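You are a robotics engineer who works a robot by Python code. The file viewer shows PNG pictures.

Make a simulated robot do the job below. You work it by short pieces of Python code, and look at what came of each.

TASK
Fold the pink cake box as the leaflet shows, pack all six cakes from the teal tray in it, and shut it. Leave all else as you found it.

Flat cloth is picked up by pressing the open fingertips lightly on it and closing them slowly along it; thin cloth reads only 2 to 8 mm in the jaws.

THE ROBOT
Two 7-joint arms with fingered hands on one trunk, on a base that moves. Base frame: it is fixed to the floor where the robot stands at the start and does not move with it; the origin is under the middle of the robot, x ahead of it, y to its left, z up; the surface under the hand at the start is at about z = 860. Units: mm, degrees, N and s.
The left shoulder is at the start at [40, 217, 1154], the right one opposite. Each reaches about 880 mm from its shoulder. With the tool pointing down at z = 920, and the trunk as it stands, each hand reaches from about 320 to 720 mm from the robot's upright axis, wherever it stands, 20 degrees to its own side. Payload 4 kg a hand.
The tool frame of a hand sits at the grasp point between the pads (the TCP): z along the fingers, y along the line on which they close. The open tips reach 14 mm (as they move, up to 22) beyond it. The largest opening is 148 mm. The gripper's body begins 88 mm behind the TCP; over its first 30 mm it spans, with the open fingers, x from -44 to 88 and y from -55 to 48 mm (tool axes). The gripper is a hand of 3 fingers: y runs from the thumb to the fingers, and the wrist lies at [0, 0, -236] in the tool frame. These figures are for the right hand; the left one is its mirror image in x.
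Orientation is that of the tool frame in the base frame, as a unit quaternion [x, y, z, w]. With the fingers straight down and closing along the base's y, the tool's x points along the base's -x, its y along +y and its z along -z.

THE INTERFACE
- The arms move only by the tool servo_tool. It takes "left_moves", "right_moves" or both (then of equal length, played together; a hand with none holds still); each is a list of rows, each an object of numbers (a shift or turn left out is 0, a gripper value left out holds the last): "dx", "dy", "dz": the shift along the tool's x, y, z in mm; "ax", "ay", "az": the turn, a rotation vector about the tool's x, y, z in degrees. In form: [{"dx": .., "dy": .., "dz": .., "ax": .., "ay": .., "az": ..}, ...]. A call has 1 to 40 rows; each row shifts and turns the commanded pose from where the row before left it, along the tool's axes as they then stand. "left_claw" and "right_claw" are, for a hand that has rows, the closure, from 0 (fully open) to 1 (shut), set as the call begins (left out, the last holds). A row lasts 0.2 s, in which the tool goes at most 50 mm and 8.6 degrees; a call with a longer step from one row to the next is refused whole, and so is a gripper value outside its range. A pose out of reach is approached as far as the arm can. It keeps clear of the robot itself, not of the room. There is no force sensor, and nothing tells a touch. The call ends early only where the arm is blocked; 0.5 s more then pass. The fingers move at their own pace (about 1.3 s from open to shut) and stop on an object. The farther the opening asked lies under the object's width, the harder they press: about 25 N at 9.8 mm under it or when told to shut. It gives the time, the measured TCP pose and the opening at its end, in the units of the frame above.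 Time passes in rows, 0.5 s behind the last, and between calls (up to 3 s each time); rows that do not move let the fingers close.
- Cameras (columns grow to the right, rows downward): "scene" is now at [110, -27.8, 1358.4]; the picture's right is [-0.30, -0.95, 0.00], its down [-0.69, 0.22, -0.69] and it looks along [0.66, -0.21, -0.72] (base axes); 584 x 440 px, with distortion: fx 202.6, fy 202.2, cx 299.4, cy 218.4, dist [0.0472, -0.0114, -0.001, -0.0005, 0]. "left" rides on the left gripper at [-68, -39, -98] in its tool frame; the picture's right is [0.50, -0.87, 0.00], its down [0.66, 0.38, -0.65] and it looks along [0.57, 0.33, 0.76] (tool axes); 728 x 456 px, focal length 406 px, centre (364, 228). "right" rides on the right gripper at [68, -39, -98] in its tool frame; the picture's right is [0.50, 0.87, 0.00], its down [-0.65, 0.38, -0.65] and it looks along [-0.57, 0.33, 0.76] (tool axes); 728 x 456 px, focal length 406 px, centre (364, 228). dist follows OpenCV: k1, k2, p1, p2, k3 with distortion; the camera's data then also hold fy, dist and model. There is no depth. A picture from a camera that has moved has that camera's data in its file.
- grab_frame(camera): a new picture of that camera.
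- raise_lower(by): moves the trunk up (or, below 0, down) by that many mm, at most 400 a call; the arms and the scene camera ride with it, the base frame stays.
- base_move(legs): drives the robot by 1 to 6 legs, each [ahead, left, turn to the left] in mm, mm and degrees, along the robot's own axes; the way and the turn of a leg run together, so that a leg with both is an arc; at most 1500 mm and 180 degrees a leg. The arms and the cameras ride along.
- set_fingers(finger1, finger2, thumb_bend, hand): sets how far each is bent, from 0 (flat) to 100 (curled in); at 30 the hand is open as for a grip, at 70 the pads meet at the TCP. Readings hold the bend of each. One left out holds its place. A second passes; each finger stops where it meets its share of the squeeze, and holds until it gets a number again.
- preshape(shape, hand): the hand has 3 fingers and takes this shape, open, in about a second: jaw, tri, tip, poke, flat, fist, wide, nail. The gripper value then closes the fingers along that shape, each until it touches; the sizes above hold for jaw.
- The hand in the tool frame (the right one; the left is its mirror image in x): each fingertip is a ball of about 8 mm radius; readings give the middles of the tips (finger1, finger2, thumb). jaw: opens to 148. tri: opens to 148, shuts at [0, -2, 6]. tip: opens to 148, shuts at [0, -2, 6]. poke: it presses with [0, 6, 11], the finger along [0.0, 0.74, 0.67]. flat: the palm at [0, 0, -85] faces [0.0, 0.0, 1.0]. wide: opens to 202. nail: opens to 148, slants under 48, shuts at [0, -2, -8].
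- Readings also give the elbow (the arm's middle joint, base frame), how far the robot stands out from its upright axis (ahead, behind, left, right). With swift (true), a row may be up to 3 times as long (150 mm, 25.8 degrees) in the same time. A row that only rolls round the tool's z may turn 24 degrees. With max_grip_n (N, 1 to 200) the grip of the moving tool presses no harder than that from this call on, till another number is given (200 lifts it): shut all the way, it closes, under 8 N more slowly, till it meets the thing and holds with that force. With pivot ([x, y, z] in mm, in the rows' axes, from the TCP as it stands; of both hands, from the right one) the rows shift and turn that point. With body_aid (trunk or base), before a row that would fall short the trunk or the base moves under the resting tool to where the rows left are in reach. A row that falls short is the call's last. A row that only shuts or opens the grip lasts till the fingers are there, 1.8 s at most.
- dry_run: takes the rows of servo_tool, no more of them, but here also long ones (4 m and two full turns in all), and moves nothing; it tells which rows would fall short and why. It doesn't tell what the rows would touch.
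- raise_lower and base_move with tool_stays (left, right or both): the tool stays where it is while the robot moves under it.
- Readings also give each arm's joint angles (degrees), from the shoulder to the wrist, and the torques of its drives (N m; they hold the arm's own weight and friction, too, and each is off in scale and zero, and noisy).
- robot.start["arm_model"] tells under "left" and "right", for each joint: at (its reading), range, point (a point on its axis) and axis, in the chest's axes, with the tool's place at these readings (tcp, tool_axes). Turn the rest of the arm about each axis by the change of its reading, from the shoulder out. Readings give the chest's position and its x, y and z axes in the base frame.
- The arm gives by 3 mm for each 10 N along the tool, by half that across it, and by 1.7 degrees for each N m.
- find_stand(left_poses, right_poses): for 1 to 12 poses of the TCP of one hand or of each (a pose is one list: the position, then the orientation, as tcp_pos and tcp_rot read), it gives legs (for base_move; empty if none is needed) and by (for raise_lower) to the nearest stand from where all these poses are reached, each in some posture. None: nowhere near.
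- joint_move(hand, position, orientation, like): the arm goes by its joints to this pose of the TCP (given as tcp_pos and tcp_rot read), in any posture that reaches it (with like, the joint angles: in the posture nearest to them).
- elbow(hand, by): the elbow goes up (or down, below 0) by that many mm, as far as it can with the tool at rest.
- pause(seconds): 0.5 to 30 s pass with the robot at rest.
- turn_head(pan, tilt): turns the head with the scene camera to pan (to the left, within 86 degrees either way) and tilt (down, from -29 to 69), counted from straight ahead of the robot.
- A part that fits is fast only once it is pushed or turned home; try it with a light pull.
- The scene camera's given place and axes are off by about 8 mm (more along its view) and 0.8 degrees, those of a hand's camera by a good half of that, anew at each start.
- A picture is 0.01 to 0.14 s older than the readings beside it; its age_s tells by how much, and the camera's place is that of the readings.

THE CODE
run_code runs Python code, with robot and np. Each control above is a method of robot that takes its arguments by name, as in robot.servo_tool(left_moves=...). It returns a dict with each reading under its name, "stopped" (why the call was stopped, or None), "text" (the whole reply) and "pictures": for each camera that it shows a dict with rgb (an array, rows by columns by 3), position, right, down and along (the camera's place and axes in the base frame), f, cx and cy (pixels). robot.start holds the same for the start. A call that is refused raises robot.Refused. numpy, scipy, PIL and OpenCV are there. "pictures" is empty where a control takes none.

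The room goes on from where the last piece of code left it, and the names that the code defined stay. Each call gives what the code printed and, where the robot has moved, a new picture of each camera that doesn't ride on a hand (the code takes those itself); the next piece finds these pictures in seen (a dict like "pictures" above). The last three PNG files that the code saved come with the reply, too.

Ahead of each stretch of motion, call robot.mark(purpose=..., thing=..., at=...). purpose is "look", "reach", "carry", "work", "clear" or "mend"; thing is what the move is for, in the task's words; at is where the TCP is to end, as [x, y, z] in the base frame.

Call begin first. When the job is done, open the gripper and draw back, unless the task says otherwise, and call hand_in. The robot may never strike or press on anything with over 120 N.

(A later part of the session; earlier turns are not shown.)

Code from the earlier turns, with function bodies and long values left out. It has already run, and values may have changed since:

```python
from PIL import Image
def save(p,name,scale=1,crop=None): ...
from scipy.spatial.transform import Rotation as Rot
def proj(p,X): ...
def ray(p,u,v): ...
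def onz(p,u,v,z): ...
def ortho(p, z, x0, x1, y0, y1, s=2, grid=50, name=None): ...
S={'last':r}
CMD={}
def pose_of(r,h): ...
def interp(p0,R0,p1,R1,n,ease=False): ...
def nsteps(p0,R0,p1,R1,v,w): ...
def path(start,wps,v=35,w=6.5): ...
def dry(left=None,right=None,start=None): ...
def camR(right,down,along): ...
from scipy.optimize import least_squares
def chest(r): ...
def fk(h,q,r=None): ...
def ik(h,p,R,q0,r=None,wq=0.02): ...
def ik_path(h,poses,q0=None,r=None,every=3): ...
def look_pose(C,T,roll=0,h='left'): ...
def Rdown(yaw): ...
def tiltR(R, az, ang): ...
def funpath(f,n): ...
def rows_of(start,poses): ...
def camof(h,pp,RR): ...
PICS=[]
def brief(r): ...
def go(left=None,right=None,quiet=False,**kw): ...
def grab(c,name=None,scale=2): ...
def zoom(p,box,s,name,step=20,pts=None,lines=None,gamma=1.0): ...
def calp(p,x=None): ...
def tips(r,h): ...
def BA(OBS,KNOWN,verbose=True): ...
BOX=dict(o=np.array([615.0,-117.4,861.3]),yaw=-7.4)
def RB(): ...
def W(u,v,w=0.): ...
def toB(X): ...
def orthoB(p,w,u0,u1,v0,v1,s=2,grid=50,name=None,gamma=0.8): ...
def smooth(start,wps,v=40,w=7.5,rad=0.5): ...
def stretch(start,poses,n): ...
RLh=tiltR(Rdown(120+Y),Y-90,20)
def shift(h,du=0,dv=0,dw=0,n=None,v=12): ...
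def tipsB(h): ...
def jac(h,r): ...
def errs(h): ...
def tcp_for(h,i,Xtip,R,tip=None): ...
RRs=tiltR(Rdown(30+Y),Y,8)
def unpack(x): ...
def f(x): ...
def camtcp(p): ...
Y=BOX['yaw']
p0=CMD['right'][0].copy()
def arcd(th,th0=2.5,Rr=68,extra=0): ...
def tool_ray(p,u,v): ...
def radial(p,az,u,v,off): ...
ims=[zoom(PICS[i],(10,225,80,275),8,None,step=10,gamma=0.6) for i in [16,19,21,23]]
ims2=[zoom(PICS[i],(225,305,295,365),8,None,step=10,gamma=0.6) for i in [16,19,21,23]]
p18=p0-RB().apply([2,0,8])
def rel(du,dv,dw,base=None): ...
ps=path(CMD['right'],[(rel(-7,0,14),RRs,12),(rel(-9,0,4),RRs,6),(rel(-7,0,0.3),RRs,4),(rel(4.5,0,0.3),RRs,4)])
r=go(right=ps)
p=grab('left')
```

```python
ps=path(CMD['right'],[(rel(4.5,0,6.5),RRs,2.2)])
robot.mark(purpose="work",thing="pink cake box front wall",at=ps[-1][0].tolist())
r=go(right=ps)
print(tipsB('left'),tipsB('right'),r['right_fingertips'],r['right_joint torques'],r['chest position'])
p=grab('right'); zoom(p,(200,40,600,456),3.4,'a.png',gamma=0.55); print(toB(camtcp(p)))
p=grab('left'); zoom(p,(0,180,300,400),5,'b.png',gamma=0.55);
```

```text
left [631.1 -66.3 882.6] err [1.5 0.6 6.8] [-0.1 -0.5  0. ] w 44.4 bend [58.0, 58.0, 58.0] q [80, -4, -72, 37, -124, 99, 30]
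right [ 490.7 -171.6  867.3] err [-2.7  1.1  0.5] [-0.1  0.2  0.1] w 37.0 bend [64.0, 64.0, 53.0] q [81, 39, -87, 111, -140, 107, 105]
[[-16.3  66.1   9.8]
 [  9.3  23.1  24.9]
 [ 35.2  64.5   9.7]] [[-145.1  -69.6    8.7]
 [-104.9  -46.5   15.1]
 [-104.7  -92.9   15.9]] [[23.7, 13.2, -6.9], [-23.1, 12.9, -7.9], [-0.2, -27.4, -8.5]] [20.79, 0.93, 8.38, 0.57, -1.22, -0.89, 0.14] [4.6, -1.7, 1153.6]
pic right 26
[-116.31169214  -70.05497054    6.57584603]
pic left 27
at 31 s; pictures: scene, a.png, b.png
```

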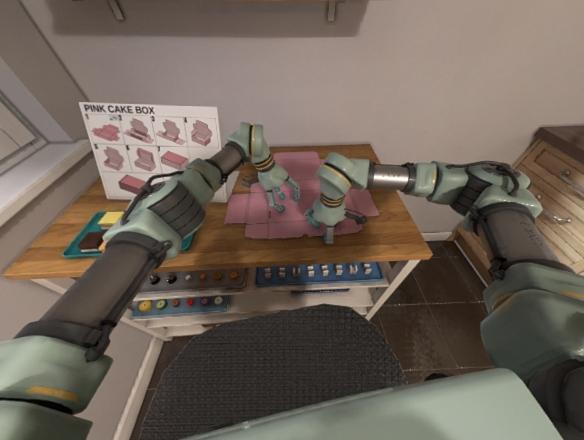

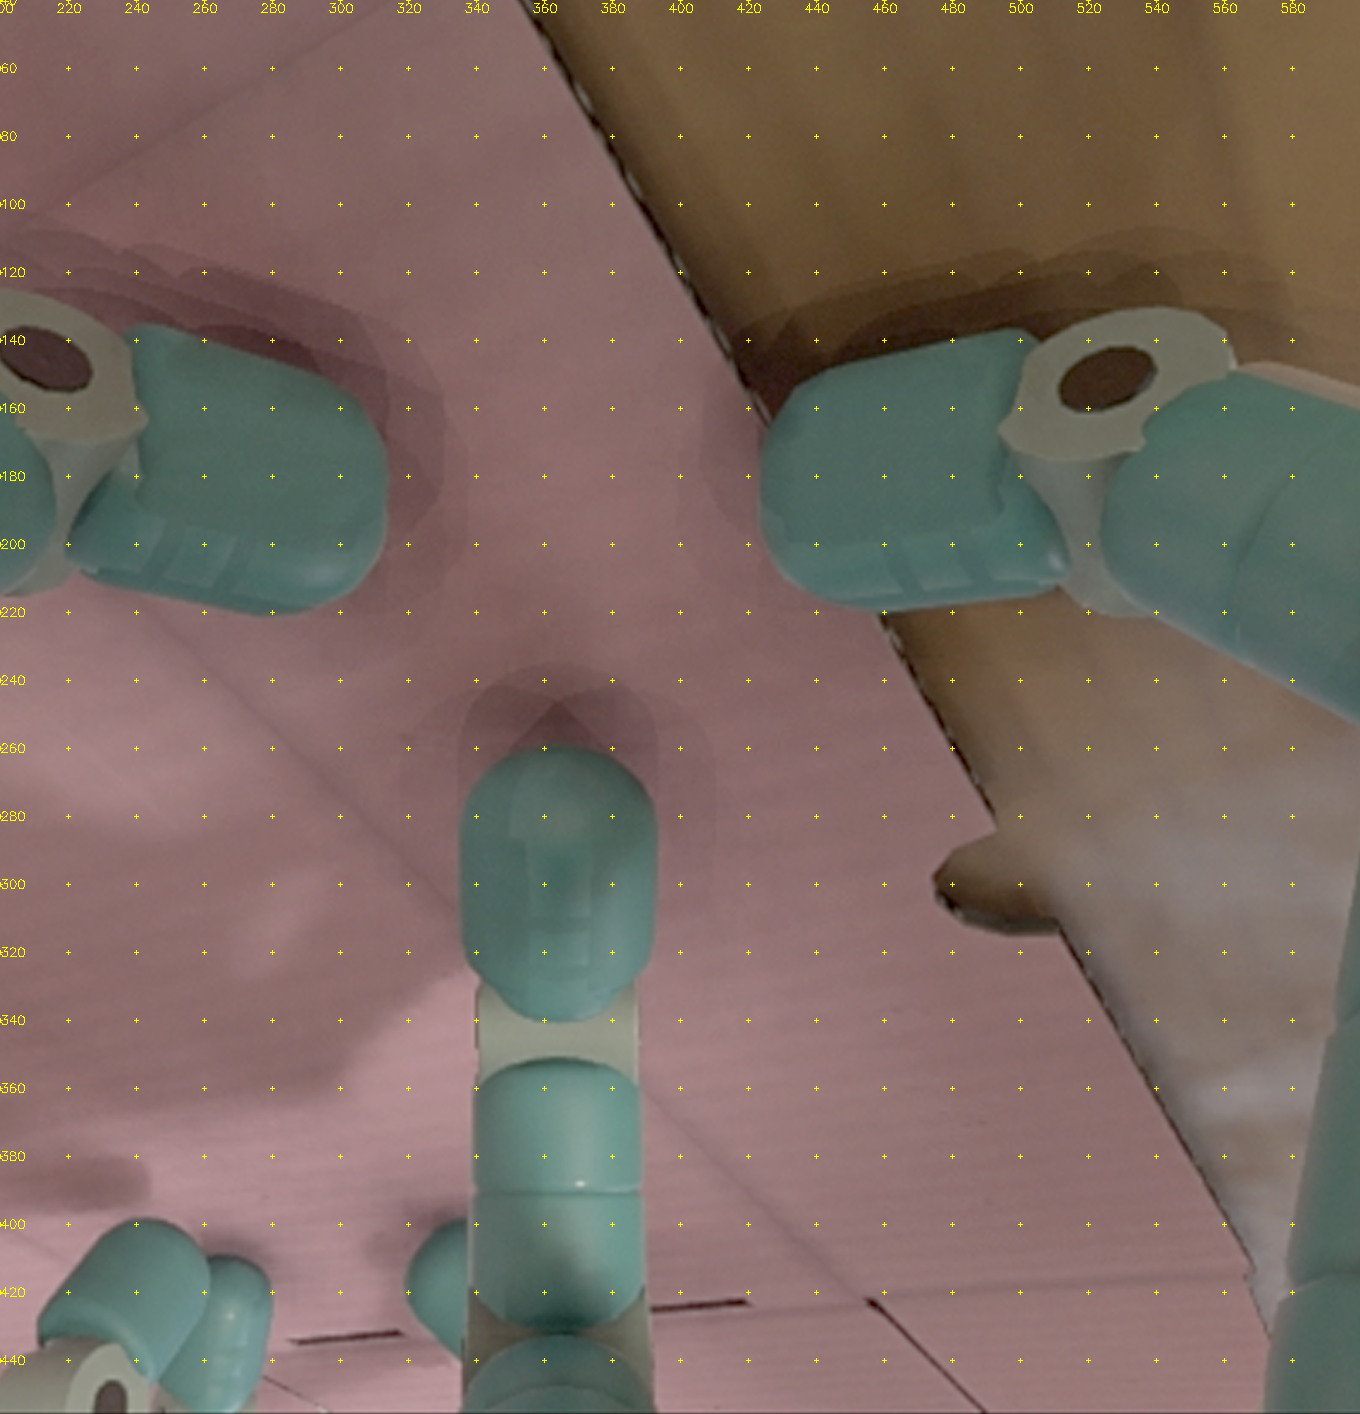

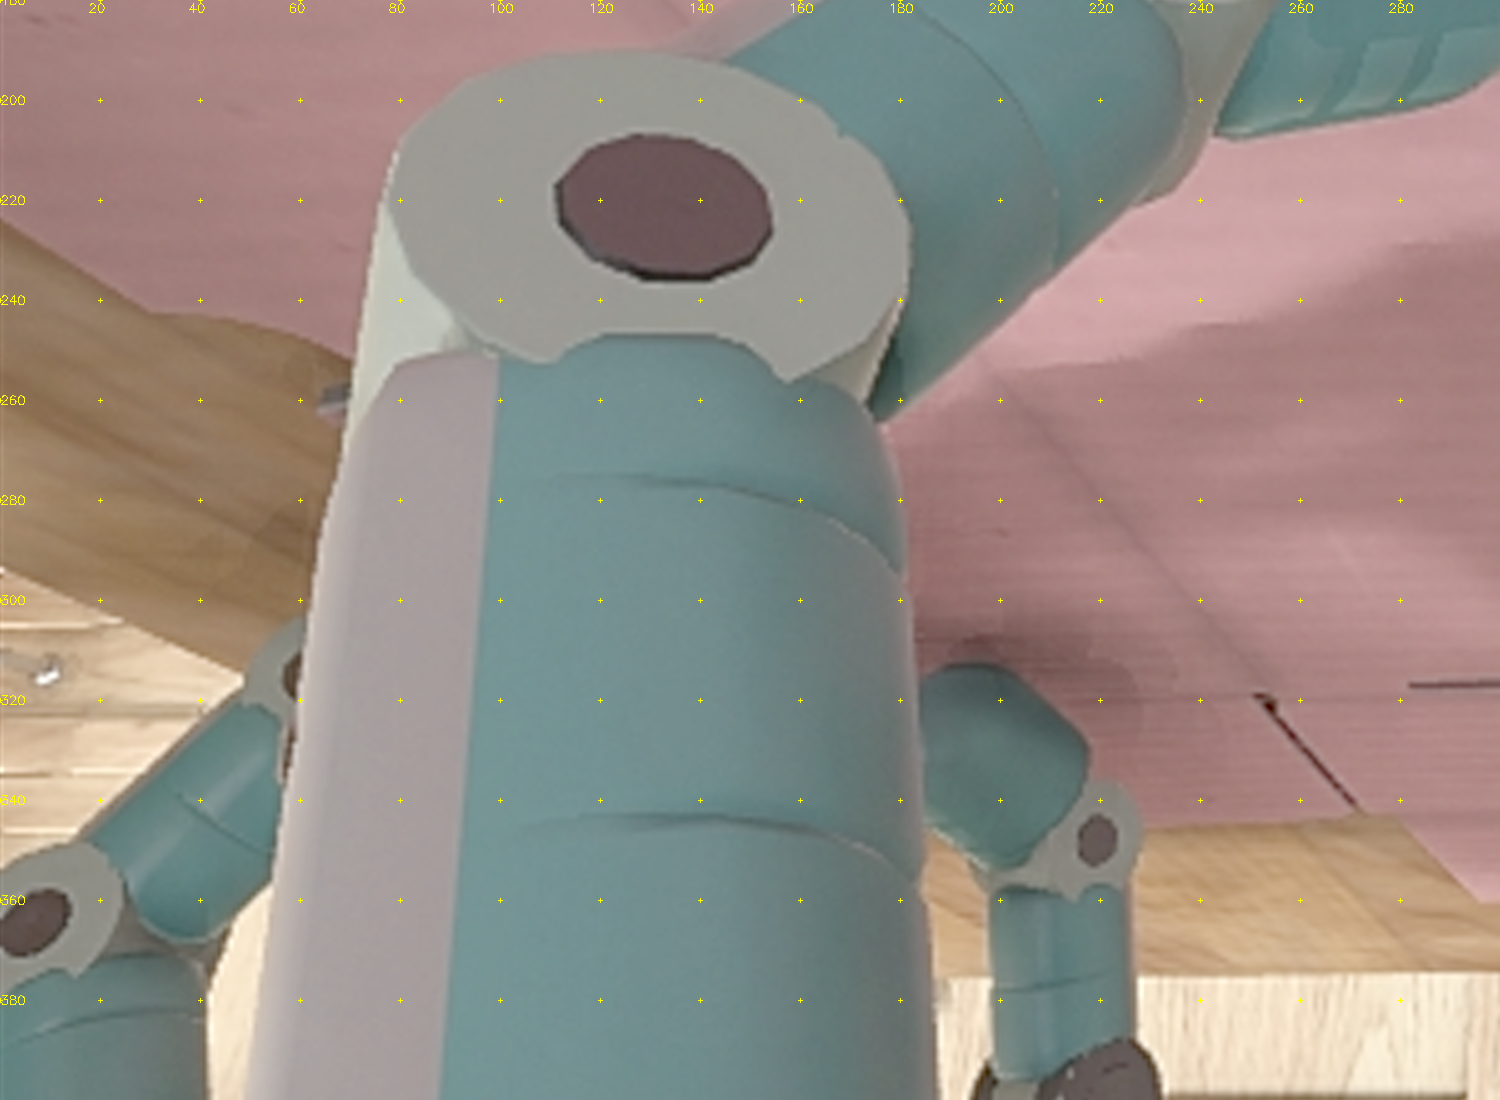

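```python
tipR=np.array([22.9,13.2,-7.8])
pc0,R0=CMD['right']
c0=pc0+R0.apply(tipR)+RB().apply([6.5,0,-7.5]); ct=R0.inv().apply(c0-pc0)
ps=[]
for th,e,tl in [(6,0.6,11),(11,1.2,14),(17,1.8,17),(23,2.2,20),(30,2.5,22)]:
    R=tiltR(Rdown(30+Y),Y,tl); c=c0+RB().apply(arcd(th,2.6,extra=e)); ps.append((c-R.apply(ct),R))
ik_path('right',ps,every=2)
robot.mark(purpose="work",thing="pink cake box front wall",at=ps[-1][0].tolist())
r=go(right=ps)
print(tipsB('left'),tipsB('right'),r['right_fingertips'],r['right_joint torques'],r['chest position'])
p=grab('right'); zoom(p,(0,0,728,456),2,'a.png',gamma=0.55); print(toB(camtcp(p)))
p=grab('left'); zoom(p,(0,0,728,456),2,'b.png',gamma=0.55);
```

```text
0 [  81.   39.  -88.  112. -142.  106.  107.] 0.0 [ 339. -424. 1109.]
2 [  82.   40.  -88.  117. -147.  107.  110.] 0.0 [ 337. -428. 1116.]
4 [  84.   40.  -89.  120. -152.  108.  113.] 0.0 [ 336. -430. 1124.]
left [631.3 -65.9 882.6] err [1.7 1.  6.8] [-0.1 -0.4 -0.2] w 46.1 bend [59.0, 58.0, 57.0] q [80, -4, -72, 37, -124, 99, 30]
right [ 502.1 -172.4  904.4] err [-1.3  1.5  1.8] [-0.1 -0.1 -0. ] w 35.9 bend [65.0, 64.0, 53.0] q [85, 40, -89, 121, -152, 109, 113]
[[-17.1  66.2   9.8]
 [  9.4  23.5  24.9]
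 [ 35.7  66.5  10.9]] [[-133.2  -68.7   40.7]
 [ -96.2  -45.9   55. ]
 [ -96.5  -91.4   55. ]] [[22.6, 12.9, -8.5], [-23.1, 12.9, -7.9], [-0.1, -26.4, -8.0]] [18.75, 0.6, 6.72, 0.55, -0.51, -0.39, 0.0] [5.0, -1.5, 1153.6]
pic right 28
[-104.78713105  -68.52888621   42.56614003]
pic left 29
at 33 s; pictures: scene, a.png, b.png
```

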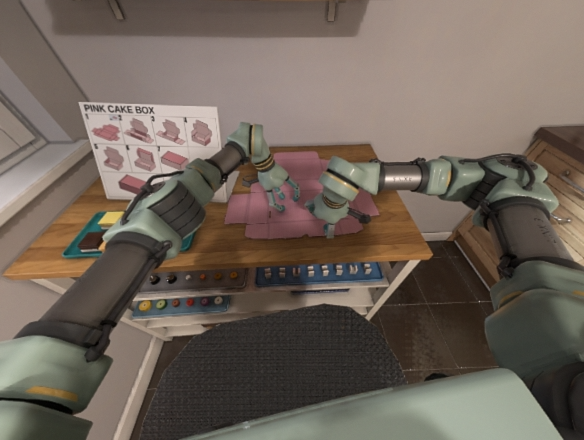

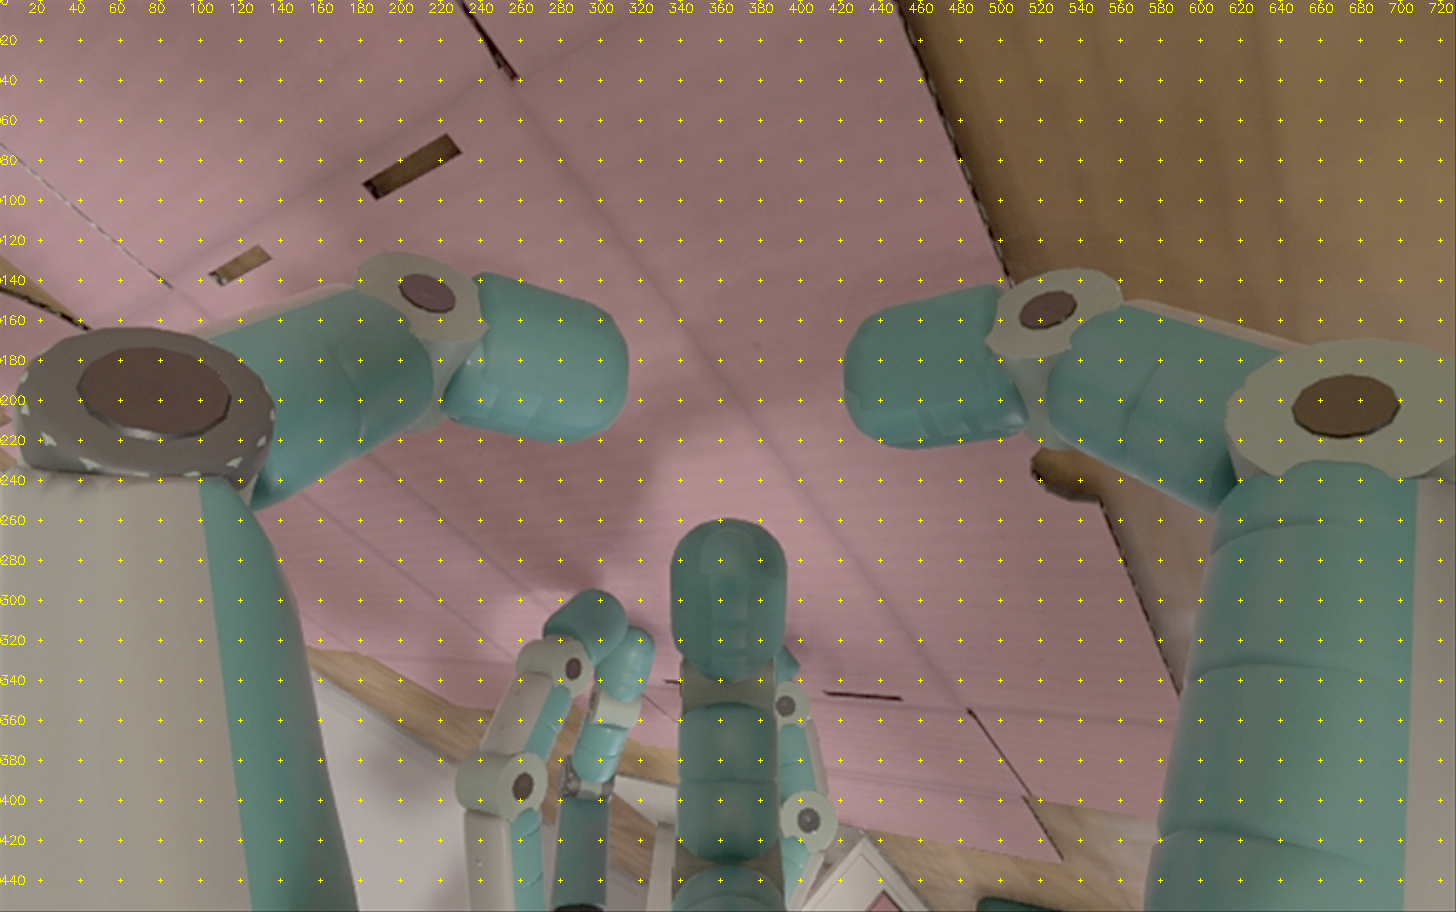

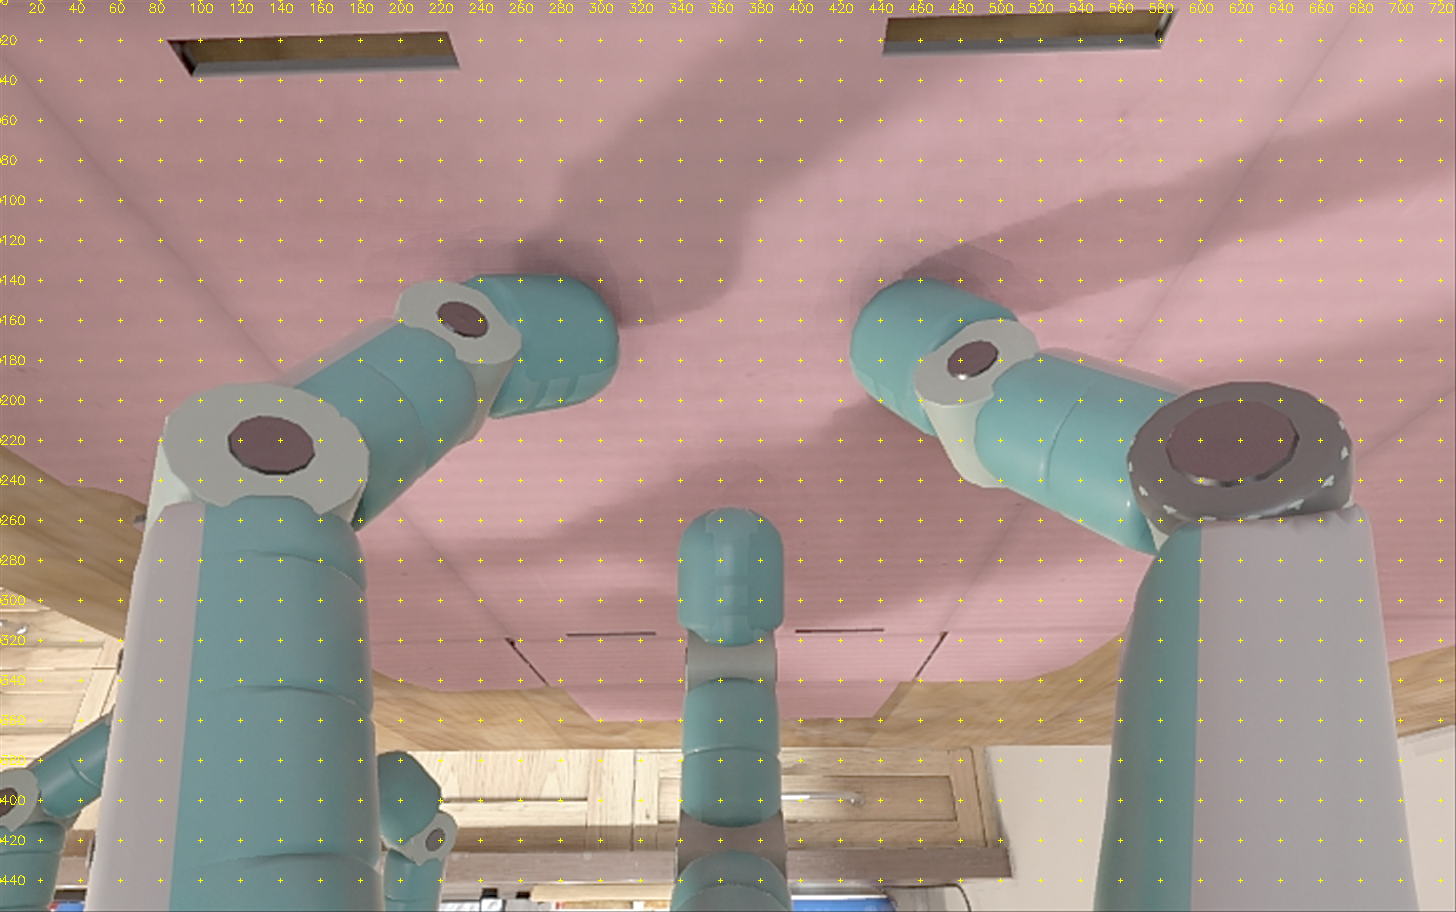

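```python
for z in [700,800,900,950,1000]: print(z,onz(calp(PICS[8]),322,304,z).round())
# bellows silhouette from the left camera at the start
pc=calp(PICS[1]); 
for uv in [(437,190),(462,300),(480,380)]:
    d=ray(pc,*uv); o=pc['position']; t=-(o[:2]@d[:2])/(d[:2]@d[:2]); X=o+t*d; print(X.round(),np.hypot(*X[:2]).round())
def rotB(axis,ang): return Rot.from_rotvec(RB().apply(axis)*np.radians(ang))
def hook(alpha,tilt,h='right'):
    # finger1 lies outward at box azimuth alpha, and is the lowest finger
    yaw=(alpha-150 if h=='right' else alpha-30)+BOX['yaw']
    return tiltR(Rdown(yaw),alpha-180+BOX['yaw'],tilt)
tipN=np.array([27.,15.6,-7.8])
def lidpose(th,s=150,v=-150,alpha=245,tilt=42,off=(0,0,0),roll=1.0):
    Rh=rotB([0,1,0],-th); X=W(76+off[0],off[1],off[2])+Rh.apply(RB().apply([s,v,-10]))
    R=rotB([0,1,0],-th*roll)*hook(alpha,tilt); return X-R.apply(tipN),R
for c in [480,520,560]:
  for alpha,roll in [(245,1),(245,0.6),(265,0.8)]:
    print('c',c,alpha,roll); q=np.array([80,20,-80,70,-120,90,20.])
    for th in [15,45,75,105]:
        q,e=ik('right',*lidpose(th,alpha=alpha,roll=roll,off=(c-625,-30,0)),q); print('  ',th,q.round(),round(e,1),fk('right',q)[2][[3,5]].round().tolist())
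```

```text
700 [ 323. -132.  700.]
800 [ 290. -115.  800.]
900 [258. -98. 900.]
950 [241. -90. 950.]
1000 [ 225.  -81. 1000.]
[ 38. 172. 331.] 176.0
[ 39. 174. 654.] 178.0
[ 39. 175. 800.] 179.0
c 480 245 1
   15 [  62.   47.  -55.   72. -102.   61.  -10.] 0.0 [[282.0, -468.0, 1043.0], [555.0, -410.0, 1061.0]]
   45 [  42.   57.  -40.  102. -118.   35.    5.] 0.0 [[201.0, -514.0, 1013.0], [450.0, -396.0, 1057.0]]
   75 [  12.   53.  -15.  117. -132.   13.    1.] 0.0 [[116.0, -504.0, 940.0], [361.0, -385.0, 1001.0]]
   105 [  -3.   51.  -15.  115. -140.  -30.    2.] 0.0 [[58.0, -494.0, 915.0], [312.0, -379.0, 907.0]]
c 480 245 0.6
   15 [  65.   45.  -57.   66. -102.   69.  -12.] 0.0 [[298.0, -457.0, 1054.0], [573.0, -412.0, 1070.0]]
   45 [  57.   57.  -50.   94. -110.   54.    4.] 0.0 [[236.0, -509.0, 1052.0], [488.0, -401.0, 1105.0]]
   75 [  39.   66.  -36.  118. -128.   38.   23.] 0.0 [[161.0, -545.0, 1044.0], [386.0, -388.0, 1100.0]]
   105 [  -0.   60.   -3.  135. -148.   30.   23.] 0.0 [[70.0, -532.0, 969.0], [288.0, -376.0, 1047.0]]
c 480 265 0.8
   15 [ 71.  40. -60.  51. -98.  85. -46.] 0.0 [[325.0, -431.0, 1070.0], [604.0, -428.0, 1075.0]]
   45 [  58.   55.  -48.   89. -102.   61.  -28.] 0.0 [[242.0, -505.0, 1051.0], [500.0, -414.0, 1108.0]]
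   75 [  37.   67.  -35.  116. -115.   35.  -13.] 0.0 [[154.0, -547.0, 1043.0], [387.0, -400.0, 1089.0]]
   105 [  -4.   59.   -3.  131. -132.   18.  -18.] 0.0 [[56.0, -530.0, 965.0], [290.0, -388.0, 1018.0]]
c 520 245 1
   15 [  66.   40.  -55.   57. -101.   65.  -20.] 0.0 [[316.0, -434.0, 1049.0], [594.0, -415.0, 1061.0]]
   45 [  47.   52.  -40.   91. -112.   38.   -6.] 0.0 [[231.0, -493.0, 1006.0], [490.0, -401.0, 1057.0]]
   75 [  22.   53.  -23.  109. -119.   10.  -10.] 0.0 [[150.0, -502.0, 952.0], [401.0, -390.0, 1001.0]]
   105 [   9.   54.  -27.  108. -130.  -35.   -1.] 0.0 [[101.0, -503.0, 934.0], [352.0, -384.0, 907.0]]
c 520 245 0.6
   15 [  70.   37.  -57.   48. -101.   73.  -23.] 0.0 [[333.0, -417.0, 1065.0], [612.0, -417.0, 1070.0]]
   45 [  60.   51.  -49.   83. -108.   57.   -5.] 0.0 [[266.0, -485.0, 1048.0], [528.0, -406.0, 1105.0]]
   75 [  43.   61.  -37.  109. -123.   41.   12.] 0.0 [[191.0, -527.0, 1031.0], [426.0, -393.0, 1100.0]]
   105 [  10.   58.   -9.  127. -141.   30.   16.] 0.0 [[103.0, -524.0, 964.0], [328.0, -381.0, 1047.0]]
c 520 265 0.8
   15 [  80.   25.  -62.   13. -100.   94.  -69.] 0.5 [[380.0, -345.0, 1106.0], [643.0, -433.0, 1075.0]]
   45 [  60.   48.  -44.   78. -105.   68.  -37.] 0.0 [[274.0, -476.0, 1043.0], [540.0, -420.0, 1108.0]]
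   75 [  38.   59.  -29.  107. -113.   44.  -26.] 0.0 [[185.0, -521.0, 1010.0], [427.0, -405.0, 1089.0]]
   105 [   6.   57.   -9.  123. -121.   20.  -30.] 0.0 [[90.0, -521.0, 956.0], [330.0, -393.0, 1018.0]]
c 560 245 1
   15 [ 72.  30. -54.  32. -99.  70. -37.] 0.0 [[358.0, -380.0, 1073.0], [634.0, -420.0, 1061.0]]
   45 [  51.   46.  -38.   80. -108.   42.  -18.] 0.0 [[262.0, -466.0, 1003.0], [529.0, -406.0, 1057.0]]
   75 [ 27.  48. -22. 100. -97.  15. -36.] 0.0 [[181.0, -479.0, 941.0], [441.0, -395.0, 1001.0]]
   105 [  22.   56.  -40.  100. -122.  -40.   -2.] 0.0 [[143.0, -507.0, 956.0], [392.0, -389.0, 907.0]]
c 560 245 0.6
   15 [ 79.  22. -57.  11. -98.  79. -47.] 3.9 [[384.0, -333.0, 1106.0], [647.0, -420.0, 1070.0]]
   45 [  64.   44.  -47.   70. -107.   61.  -15.] 0.0 [[297.0, -456.0, 1049.0], [567.0, -411.0, 1105.0]]
   75 [  47.   55.  -35.  100. -119.   45.    1.] 0.0 [[221.0, -505.0, 1018.0], [465.0, -398.0, 1100.0]]
   105 [  18.   55.  -14.  119. -134.   31.    7.] 0.0 [[134.0, -512.0, 958.0], [367.0, -386.0, 1047.0]]
c 560 265 0.8
   15 [ 80.  23. -61.  11. -99.  88. -67.] 27.8 [[384.0, -334.0, 1110.0], [647.0, -423.0, 1076.0]]
   45 [  66.   43.  -49.   63. -101.   68.  -46.] 0.0 [[306.0, -451.0, 1060.0], [580.0, -425.0, 1108.0]]
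   75 [  46.   56.  -36.   98. -107.   43.  -33.] 0.0 [[215.0, -508.0, 1018.0], [467.0, -410.0, 1089.0]]
   105 [  17.   58.  -19.  116. -113.   16.  -35.] 0.0 [[124.0, -522.0, 970.0], [370.0, -398.0, 1018.0]]
at 33 s; pictures: none, as the robot has not moved
```

```python
# ---------- box model
def mir(P_): return [(a,-b) for a,b in P_]
def mirU(P_): return [(-a,b) for a,b in P_]
ear=[(-78.7,114),(-78.7,182),(-84,186.4),(-126.5,186.5),(-139,162),(-141.5,114)]
flap=[(146,107),(149,122),(160,138),(180,152),(210,166),(265,166),(285,107)]
notch=[(-144+11*np.sin(a),11*np.cos(a)) for a in np.linspace(0,np.pi,7)]
PAN={ # name: parent, hinge point, outward direction, outline
'base':(None,None,None,[(-76,116),(-76,-116),(76,-116),(76,116)]),
'F':('base',(-76,0),(-1,0),[(-76,114.7),(-144,114.7)]+notch+[(-144,-114.7),(-76,-114.7)]),
'eFL':('F',(0,114),(0,1),ear),'eFR':('F',(0,-114),(0,-1),mir(ear)),
'B':('base',(76,0),(1,0),[(76,114.7),(144.5,114.7),(144.5,-114.7),(76,-114.7)]),
'eBL':('B',(0,114),(0,1),mirU(ear)),'eBR':('B',(0,-114),(0,-1),mir(mirU(ear))),
'lid':('B',(144.5,0),(1,0),[(144.5,107),(292.5,107),(292.5,-107),(144.5,-107)]),
'tuck':('lid',(292.5,0),(1,0),[(292.5,102),(340,102),(350,97),(354,86),(354,-86),(350,-97),(340,-102),(292.5,-102)]),
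'fL':('lid',(0,107),(0,1),flap),'fR':('lid',(0,-107),(0,-1),mir(flap))}
for nm,sg in (('L',1),('R',-1)):
    PAN['o'+nm]=('base',(0,116*sg),(0,sg),[(-77.3,116*sg),(-77.3,186*sg),(77.3,186*sg),(77.3,116*sg)])
    PAN['s'+nm]=('o'+nm,(0,186*sg),(0,sg),[(-74,186*sg),(-74,191.5*sg),(74,191.5*sg),(74,186*sg)])
    PAN['i'+nm]=('s'+nm,(0,191.5*sg),(0,sg),[(-74,191.5*sg),(-70.5,258*sg),(70.5,258*sg),(74,191.5*sg)])
ANG={k:0. for k in PAN if k!='base'}; ANG['F']=2.5; ANG['pitch']=0.; ANG['roll']=0.
def frames(A=None,o=None,yaw=None):
    A=A or ANG; o=BOX['o'] if o is None else o; yaw=BOX['yaw'] if yaw is None else yaw
    F={'base':((Rot.from_euler('z',yaw,degrees=True)*Rot.from_euler('y',-A['pitch'],degrees=True)*Rot.from_euler('x',A['roll'],degrees=True)).as_matrix(),np.array(o,float))}
    for k,(par,hp,od,_) in PAN.items():
        if par is None: continue
        Rp,tp=F[par]; ax=np.cross([od[0],od[1],0],[0,0,1]); Rk=Rot.from_rotvec(ax*np.radians(A[k])).as_matrix(); h=np.array([hp[0],hp[1],-0.4])
        F[k]=(Rp@Rk,Rp@(h-Rk@h)+tp)
    return F
def ppt(F,k,u,v,w=0): return F[k][0]@np.array([u,v,w],float)+F[k][1]
def outlines(F):
    out=[np.array([ppt(F,k,*a) for a in PAN[k][3]+PAN[k][3][:1]]) for k in PAN]
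    for a in (-1,1):
        for b in (-1,1): out.append(np.array([ppt(F,'base',a*24.5,b*111.4),ppt(F,'base',a*56,b*111.4)]))
    return out
def overlay(p,name,box=None,s=2,gamma=0.7,F=None,step=20,draw=True,pts=None):
    pc=calp(p); Ls=[]
    for L_ in (outlines(F or frames()) if draw else []):
        for a,b in zip(L_[:-1],L_[1:]):
            uv,z=proj(pc,a+np.linspace(0,1,8)[:,None]*(b-a)); ok=(z>20)&(np.abs(uv).max(1)<1500)
            if ok.sum()>1: Ls.append(uv[ok])
    h_,w_=p['rgb'].shape[:2]
    return zoom(p,box or (0,0,w_,h_),s,name,step=step,lines=Ls,gamma=gamma,pts=None if pts is None else proj(pc,pts)[0])
NP={k:('base',)+tuple(v) for k,v in dict(FL=(-78,115.3),FR=(-78,-115.3),BL=(78,115.3),BR=(78,-115.3),sLFf=(-56,111.4),sLFb=(-24.5,111.4),sLBf=(24.5,111.4),sLBb=(56,111.4),sRFf=(-56,-111.4),sRFb=(-24.5,-111.4),sRBf=(24.5,-111.4),sRBb=(56,-111.4)).items()}
NP.update(FWl=('F',-144,114.7),FWr=('F',-144,-114.7),nL=('F',-144,10.8),nR=('F',-144,-10.8),lidL=('B',145,107.4),lidR=('B',145,-107.4),lidFL=('lid',291.6,105.4),lidFR=('lid',291.6,-105.4))
for nm,sg in (('L',1),('R',-1)):
    NP.update({nm+'FEa':('eF'+nm,-126.5,186.5*sg),nm+'FEb':('eF'+nm,-139,162*sg),nm+'FEc':('eF'+nm,-84,186.4*sg),nm+'BEa':('eB'+nm,126.5,186.5*sg),nm+'BEb':('eB'+nm,139,162*sg),nm+'BEc':('eB'+nm,84,186.4*sg),
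      nm+'If':('i'+nm,-70.5,258*sg),nm+'Ib':('i'+nm,70.5,258*sg),nm+'Of':('o'+nm,-77.3,186*sg),nm+'Ob':('o'+nm,77.3,186*sg),nm+'fa':('f'+nm,265,166*sg),nm+'fb':('f'+nm,210,166*sg)})
def fit(obs,free,commit=True,prior=20):
    """obs: {picture id:{point name:(u,v)}}; free: names of angles and of x y z yaw"""
    def get(x):
        A=dict(ANG); o=BOX['o'].copy(); yaw=BOX['yaw']
        for n,d in zip(free,x):
            if n in 'xyz' and len(n)==1: o['xyz'.index(n)]+=d
            elif n=='yaw': yaw+=d
            else: A[n]+=d
        return A,o,yaw
    def f(x):
        F=frames(*get(x)); res=[]
        for i,ob in obs.items():
            X=np.array([ppt(F,*(NP[n] if isinstance(n,str) else n)) for n in ob])
            res.append((proj(calp(PICS[i]),X)[0]-np.array(list(ob.values()))).ravel()*(1 if PICS[i]['cam']=='scene' else 0.4))
        return np.r_[np.concatenate(res),x/(prior*5)]
    s=least_squares(f,np.zeros(len(free)),loss='soft_l1'); A,o,yaw=get(s.x)
    print('res',s.fun[:-len(free)].round(1).tolist()); print(o.round(1),round(yaw,2),{k:round(v,1) for k,v in A.items() if abs(v)>0.05})
    if commit: ANG.update(A); BOX['o']=o; BOX['yaw']=yaw
    return A,o,yaw
TAB=dict(o=BOX['o'].copy(),yaw=-7.3)   # table frame: the blank's first place; front edge at u=-217
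def T(u,v,w=0.): return TAB['o']+Rot.from_euler('z',TAB['yaw'],degrees=True).apply([u,v,w])
def toT(X): return Rot.from_euler('z',-TAB['yaw'],degrees=True).apply(np.asarray(X)-TAB['o'])
# poses wanted after the base has moved, taken back to the present stand
Gb=Rot.from_euler('z',-7.2,degrees=True); b0=np.array([2.2,-4.3,0]); db=np.array([-96.3,-43.1,0])
def back(p,R): return Gb.inv().apply(p-b0-db)+b0,Gb.inv()*R
RLp=tiltR(Rdown(Y+65),Y-25,42)
pl,Rl=back(T(-48,0,70),RLp)
pr,Rr_=lidpose(15,off=(-186,-30,28)); pr=pr+RB().apply([-35,-70,15]); pr,Rr_=back(pr,Rr_)
print(toT(pl),toT(pr))
L=smooth(CMD['left'],[(CMD['left'][0]+[0,5,30],RLh,15),(pl,Rl)])
Rr=smooth(CMD['right'],[(pr,Rr_)])
n=max(len(L),len(Rr)); L=stretch(CMD['left'],L,n); Rr=stretch(CMD['right'],Rr,n)
ik_path('left',L,every=4); ik_path('right',Rr,every=4); dry(L,Rr);
```

```text
[ 34.24499348 138.18435118  70.        ] [120.07102918 -77.02771325  89.82686308]
0 [  81.   -5.  -72.   32. -124.   99.   27.] 0.0 [ 397.  153. 1106.]
4 [  82.    4.  -74.   55. -130.   96.   30.] 0.0 [ 403.  214. 1109.]
8 [  80.   15.  -79.   79. -142.   84.   28.] 0.0 [ 396.  283. 1100.]
11 [  78.   22.  -81.   89. -151.   75.   25.] 0.0 [ 384.  323. 1089.]
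0 [  84.   41.  -89.  119. -151.  105.  110.] 0.0 [ 333. -435. 1124.]
4 [  81.   47.  -84.  108. -142.   77.   82.] 0.0 [ 307. -464. 1114.]
8 [  78.   46.  -78.   85. -111.   56.   31.] 0.0 [ 312. -457. 1101.]
11 [ 76.  37. -70.  58. -91.  63. -18.] 0.0 [ 343. -413. 1092.]
every row is in reach
left fingertips at the last pose, as now bent (base frame): [[672.0, 41.0, 921.0], [649.0, -5.0, 920.0], [690.0, 4.0, 952.0]]
right fingertips at the last pose, as now bent (base frame): [[717.0, -231.0, 940.0], [702.0, -195.0, 963.0], [742.0, -214.0, 973.0]]
at 33 s; pictures: scene
```

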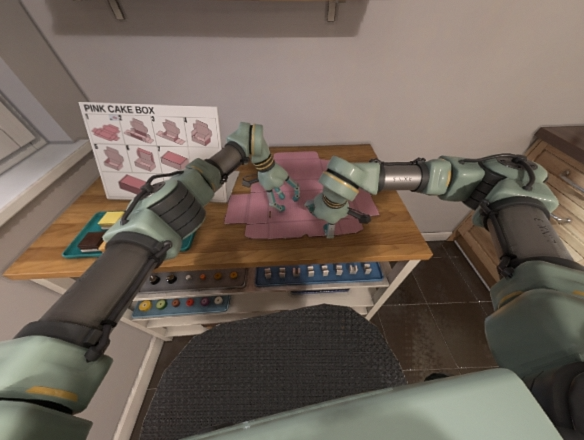

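```python
robot.mark(purpose="mend",thing="pink cake box",at=T(-48,0,70).tolist())
r=go(L,Rr,right_claw=0.70)
r=robot.preshape(shape='poke',hand='left'); S['last']=r
print(r['left_fingertips'],r['left_bend'],r['right_fingertips'])
def after_base(r_old,r_new):
    x0,y0,h0=r_old['robot x, y, heading']; x1,y1,h1=r_new['robot x, y, heading']
    G=Rot.from_euler('z',h1-h0,degrees=True)
    for h in CMD: CMD[h]=(G.apply(CMD[h][0]-[x0,y0,0])+[x1,y1,0],G*CMD[h][1])
r0=r
r=robot.base_move(legs=[[-93.4,-49.2,-7.2]]); after_base(r0,r); S['last']=r; brief(r); print(r['robot x, y, heading'],r['chest position'],r['head pan, tilt'])
print(tipsB('left'),tipsB('right'))
overlay(grab('left'),'a.png'); overlay(grab('right'),'b.png'); overlay(grab('scene'),'c.png',(150,80,450,300),5.5);
```

```text
left [667.   16.2 933.5] err [-0.3  1.3  1.7] [-0.1 -0.1  0.2] w 45.3 bend [58.0, 58.0, 58.0] q [79, 22, -81, 91, -151, 76, 26]
right [ 723.8 -208.7  953.5] err [-1.3  0.8  1.9] [-0.1  0.1 -0.1] w 46.9 bend [62.0, 62.0, 51.0] q [79, 39, -74, 62, -88, 61, -15]
[[-15.8, 9.6, -29.5], [14.6, 8.8, -28.4], [-0.7, 4.1, 4.5]] [78.0, 77.0, 96.0] [[25.7, 14.6, -8.4], [-25.5, 15.2, -7.8], [-0.6, -29.9, -9.1]]
left [ 568.8 -112.9  932.9] err [ 5.7 -6.3  1.1] [ 0.   0.2 -0.1] w 0.0 bend [78.0, 78.0, 90.0] q [79, 22, -81, 91, -151, 76, 26]
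right [ 596.5 -343.1  953.5] err [ 3.8 -6.7  1.9] [ 0.   0.1 -0.3] w 46.9 bend [62.0, 62.0, 51.0] q [79, 39, -74, 62, -88, 61, -15]
[-99.3, -43.5, -7.2] [-89.6, -45.6, 1150.6] [-9.9, 48.1]
[[-65.1  25.6  88.7]
 [-80.1  -3.4  88.1]
 [-43.3  -2.2  66.2]] [[   1.8 -251.    75.7]
 [ -14.9 -209.8  101.2]
 [  29.7 -231.9  114.8]]
pic left 30
pic right 31
pic scene 32
at 40 s; pictures: scene, a.png, b.png, c.png
```

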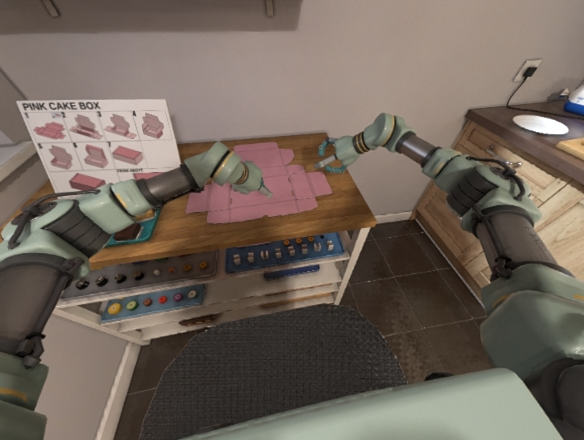

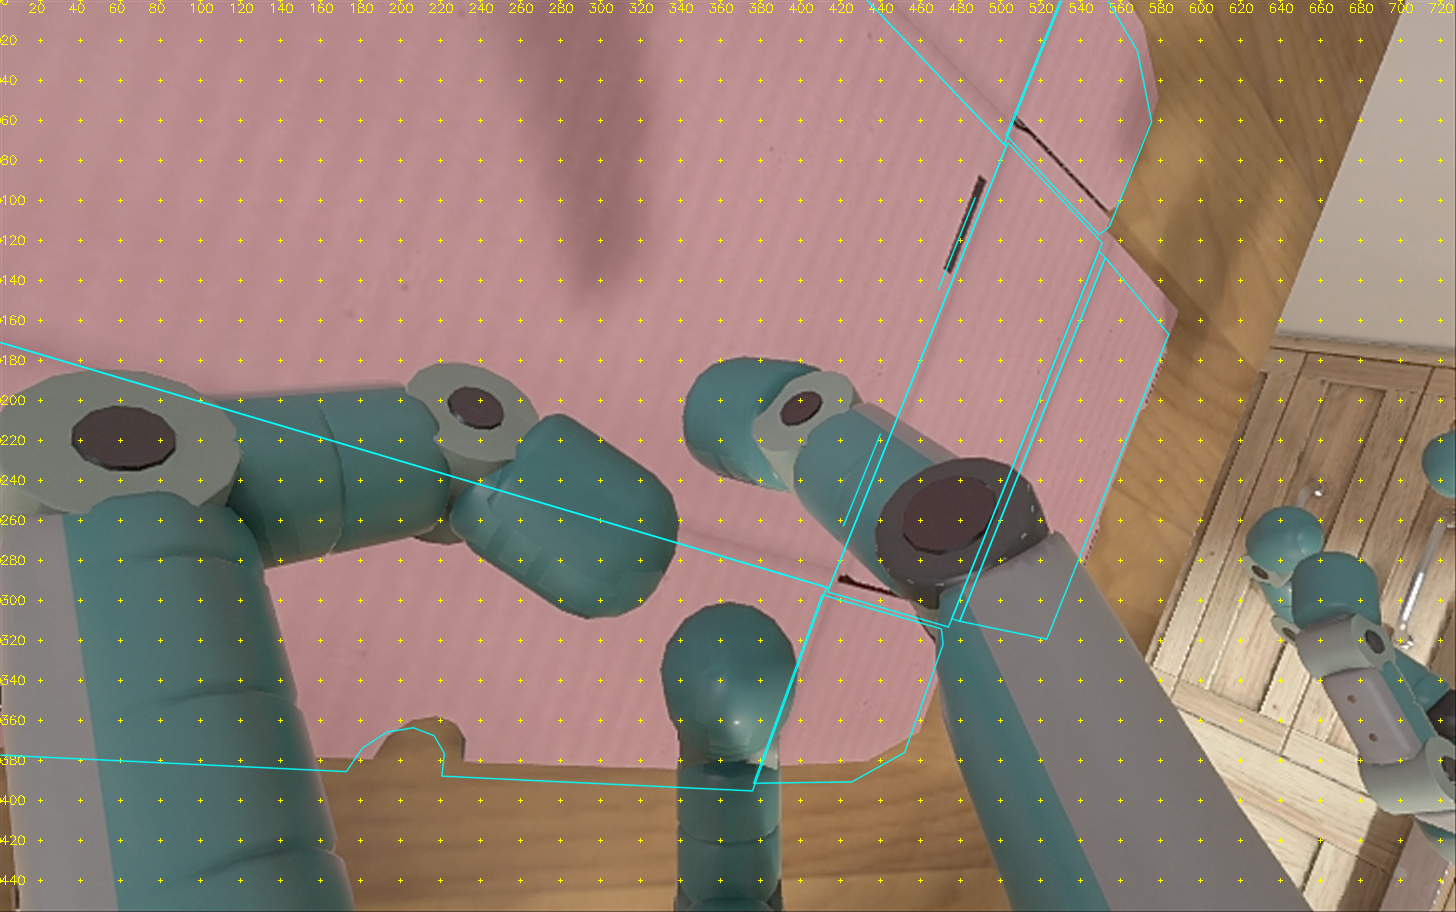

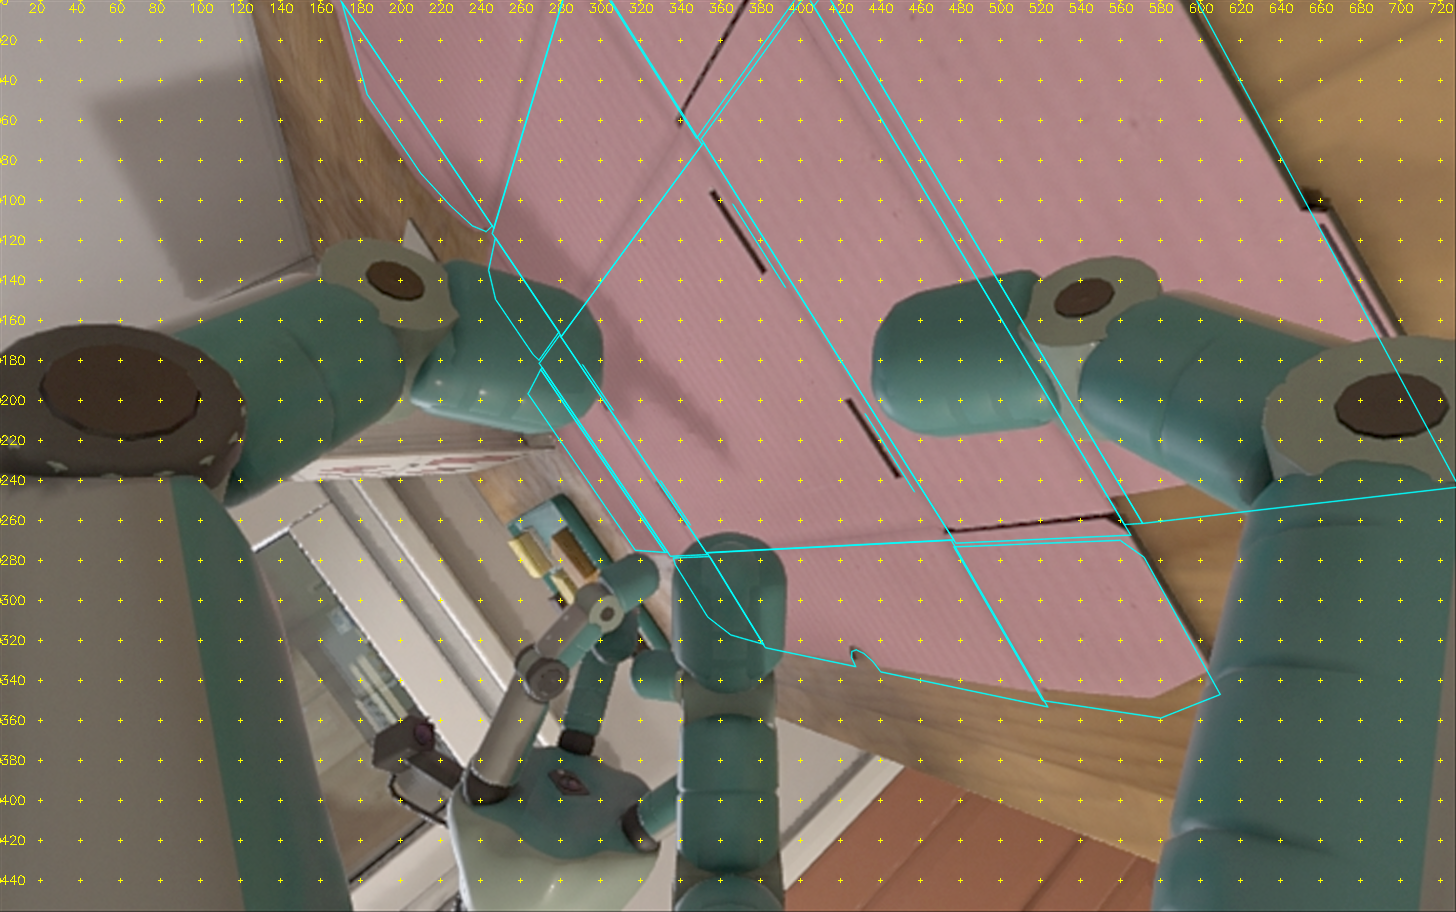

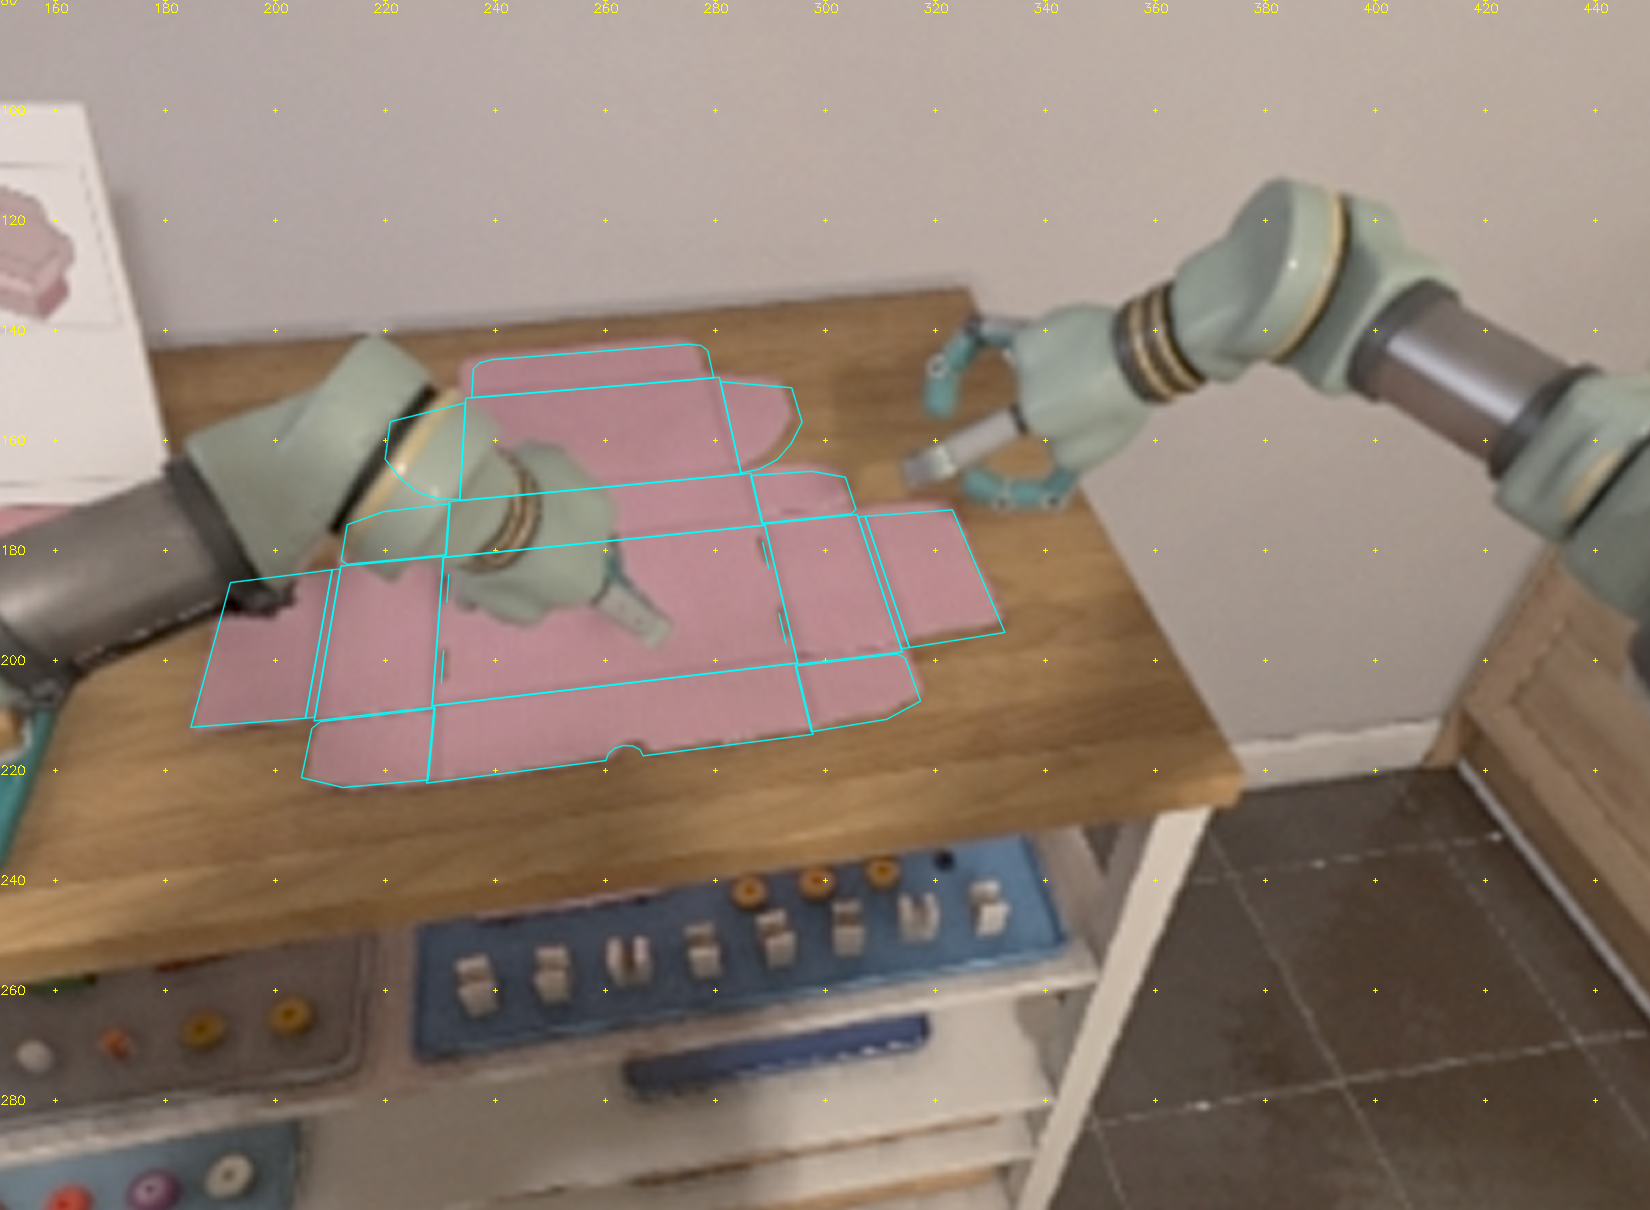

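```python
for h in CMD:
    pp,RR=pose_of(S['last'],h); CMD[h]=(0.5*(pp+camtcp(PICS[30 if h=='left' else 31]))-[0,0,1.5],CMD[h][1])
fit({30:dict(BR=(507.5,60),sRBb=(491,88.5),sRBf=(473.5,135),FR=(419.5,289),nL=(186,379.5),nR=(232,380.5),RIb=(589,155.5)),
     31:dict(BR=(339.5,62.5),sRBb=(355.5,95),sRBf=(382.5,136),sRFb=(424,199.5),sRFf=(450,238),FR=(473.5,265.5),RFEb=(577,349))},['x','y','yaw','F'])
pl_,Rl_=pose_of(S['last'],'left')
for nm,az,uv,off in [('f1 DIP',150,(237.5,203.5),9),('f1 PIP',150,(62,219),10),('th DIP',-90,(400.5,204),9),('th PIP',-90,(474,257),10),('th ball',-90,(372,211),0)]:
    rz=radial(PICS[30],az,*uv,off); X=np.array([rz[0]*np.cos(np.radians(az)),rz[0]*np.sin(np.radians(az)),rz[1]]); print(nm,rz,toT(pl_+Rl_.apply(X)).round(1))
print(toT(BOX['o']))
```

```text
res [-0.7, -0.8, -0.4, -0.4, -0.5, -0.2, -0.5, -0.7, -0.3, -0.0, -0.3, 0.2, -0.5, -0.2, 1.1, -0.5, 1.6, -0.5, 1.6, -0.3, 1.3, -0.6, 1.2, -0.3, 0.2, -0.7, 0.1, 0.3]
[ 619.6 -118.2  861.8] -5.87 {'F': np.float64(3.4)}
f1 DIP [ 39.5 -27.5] [-62.8  43.9  78.4]
f1 PIP [ 64.7 -49.6] [-75.4  73.8  86.4]
th DIP [ 16.3 -12.5] [-43.8  -2.7  91.3]
th PIP [ 31.4 -41.9] [-51.4   0.9 123.3]
th ball [2.6 3. ] [-43.7  -2.8  70.6]
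[3.85805509 0.10392743 0.        ]
at 40 s; pictures: none, as the robot has not moved
```

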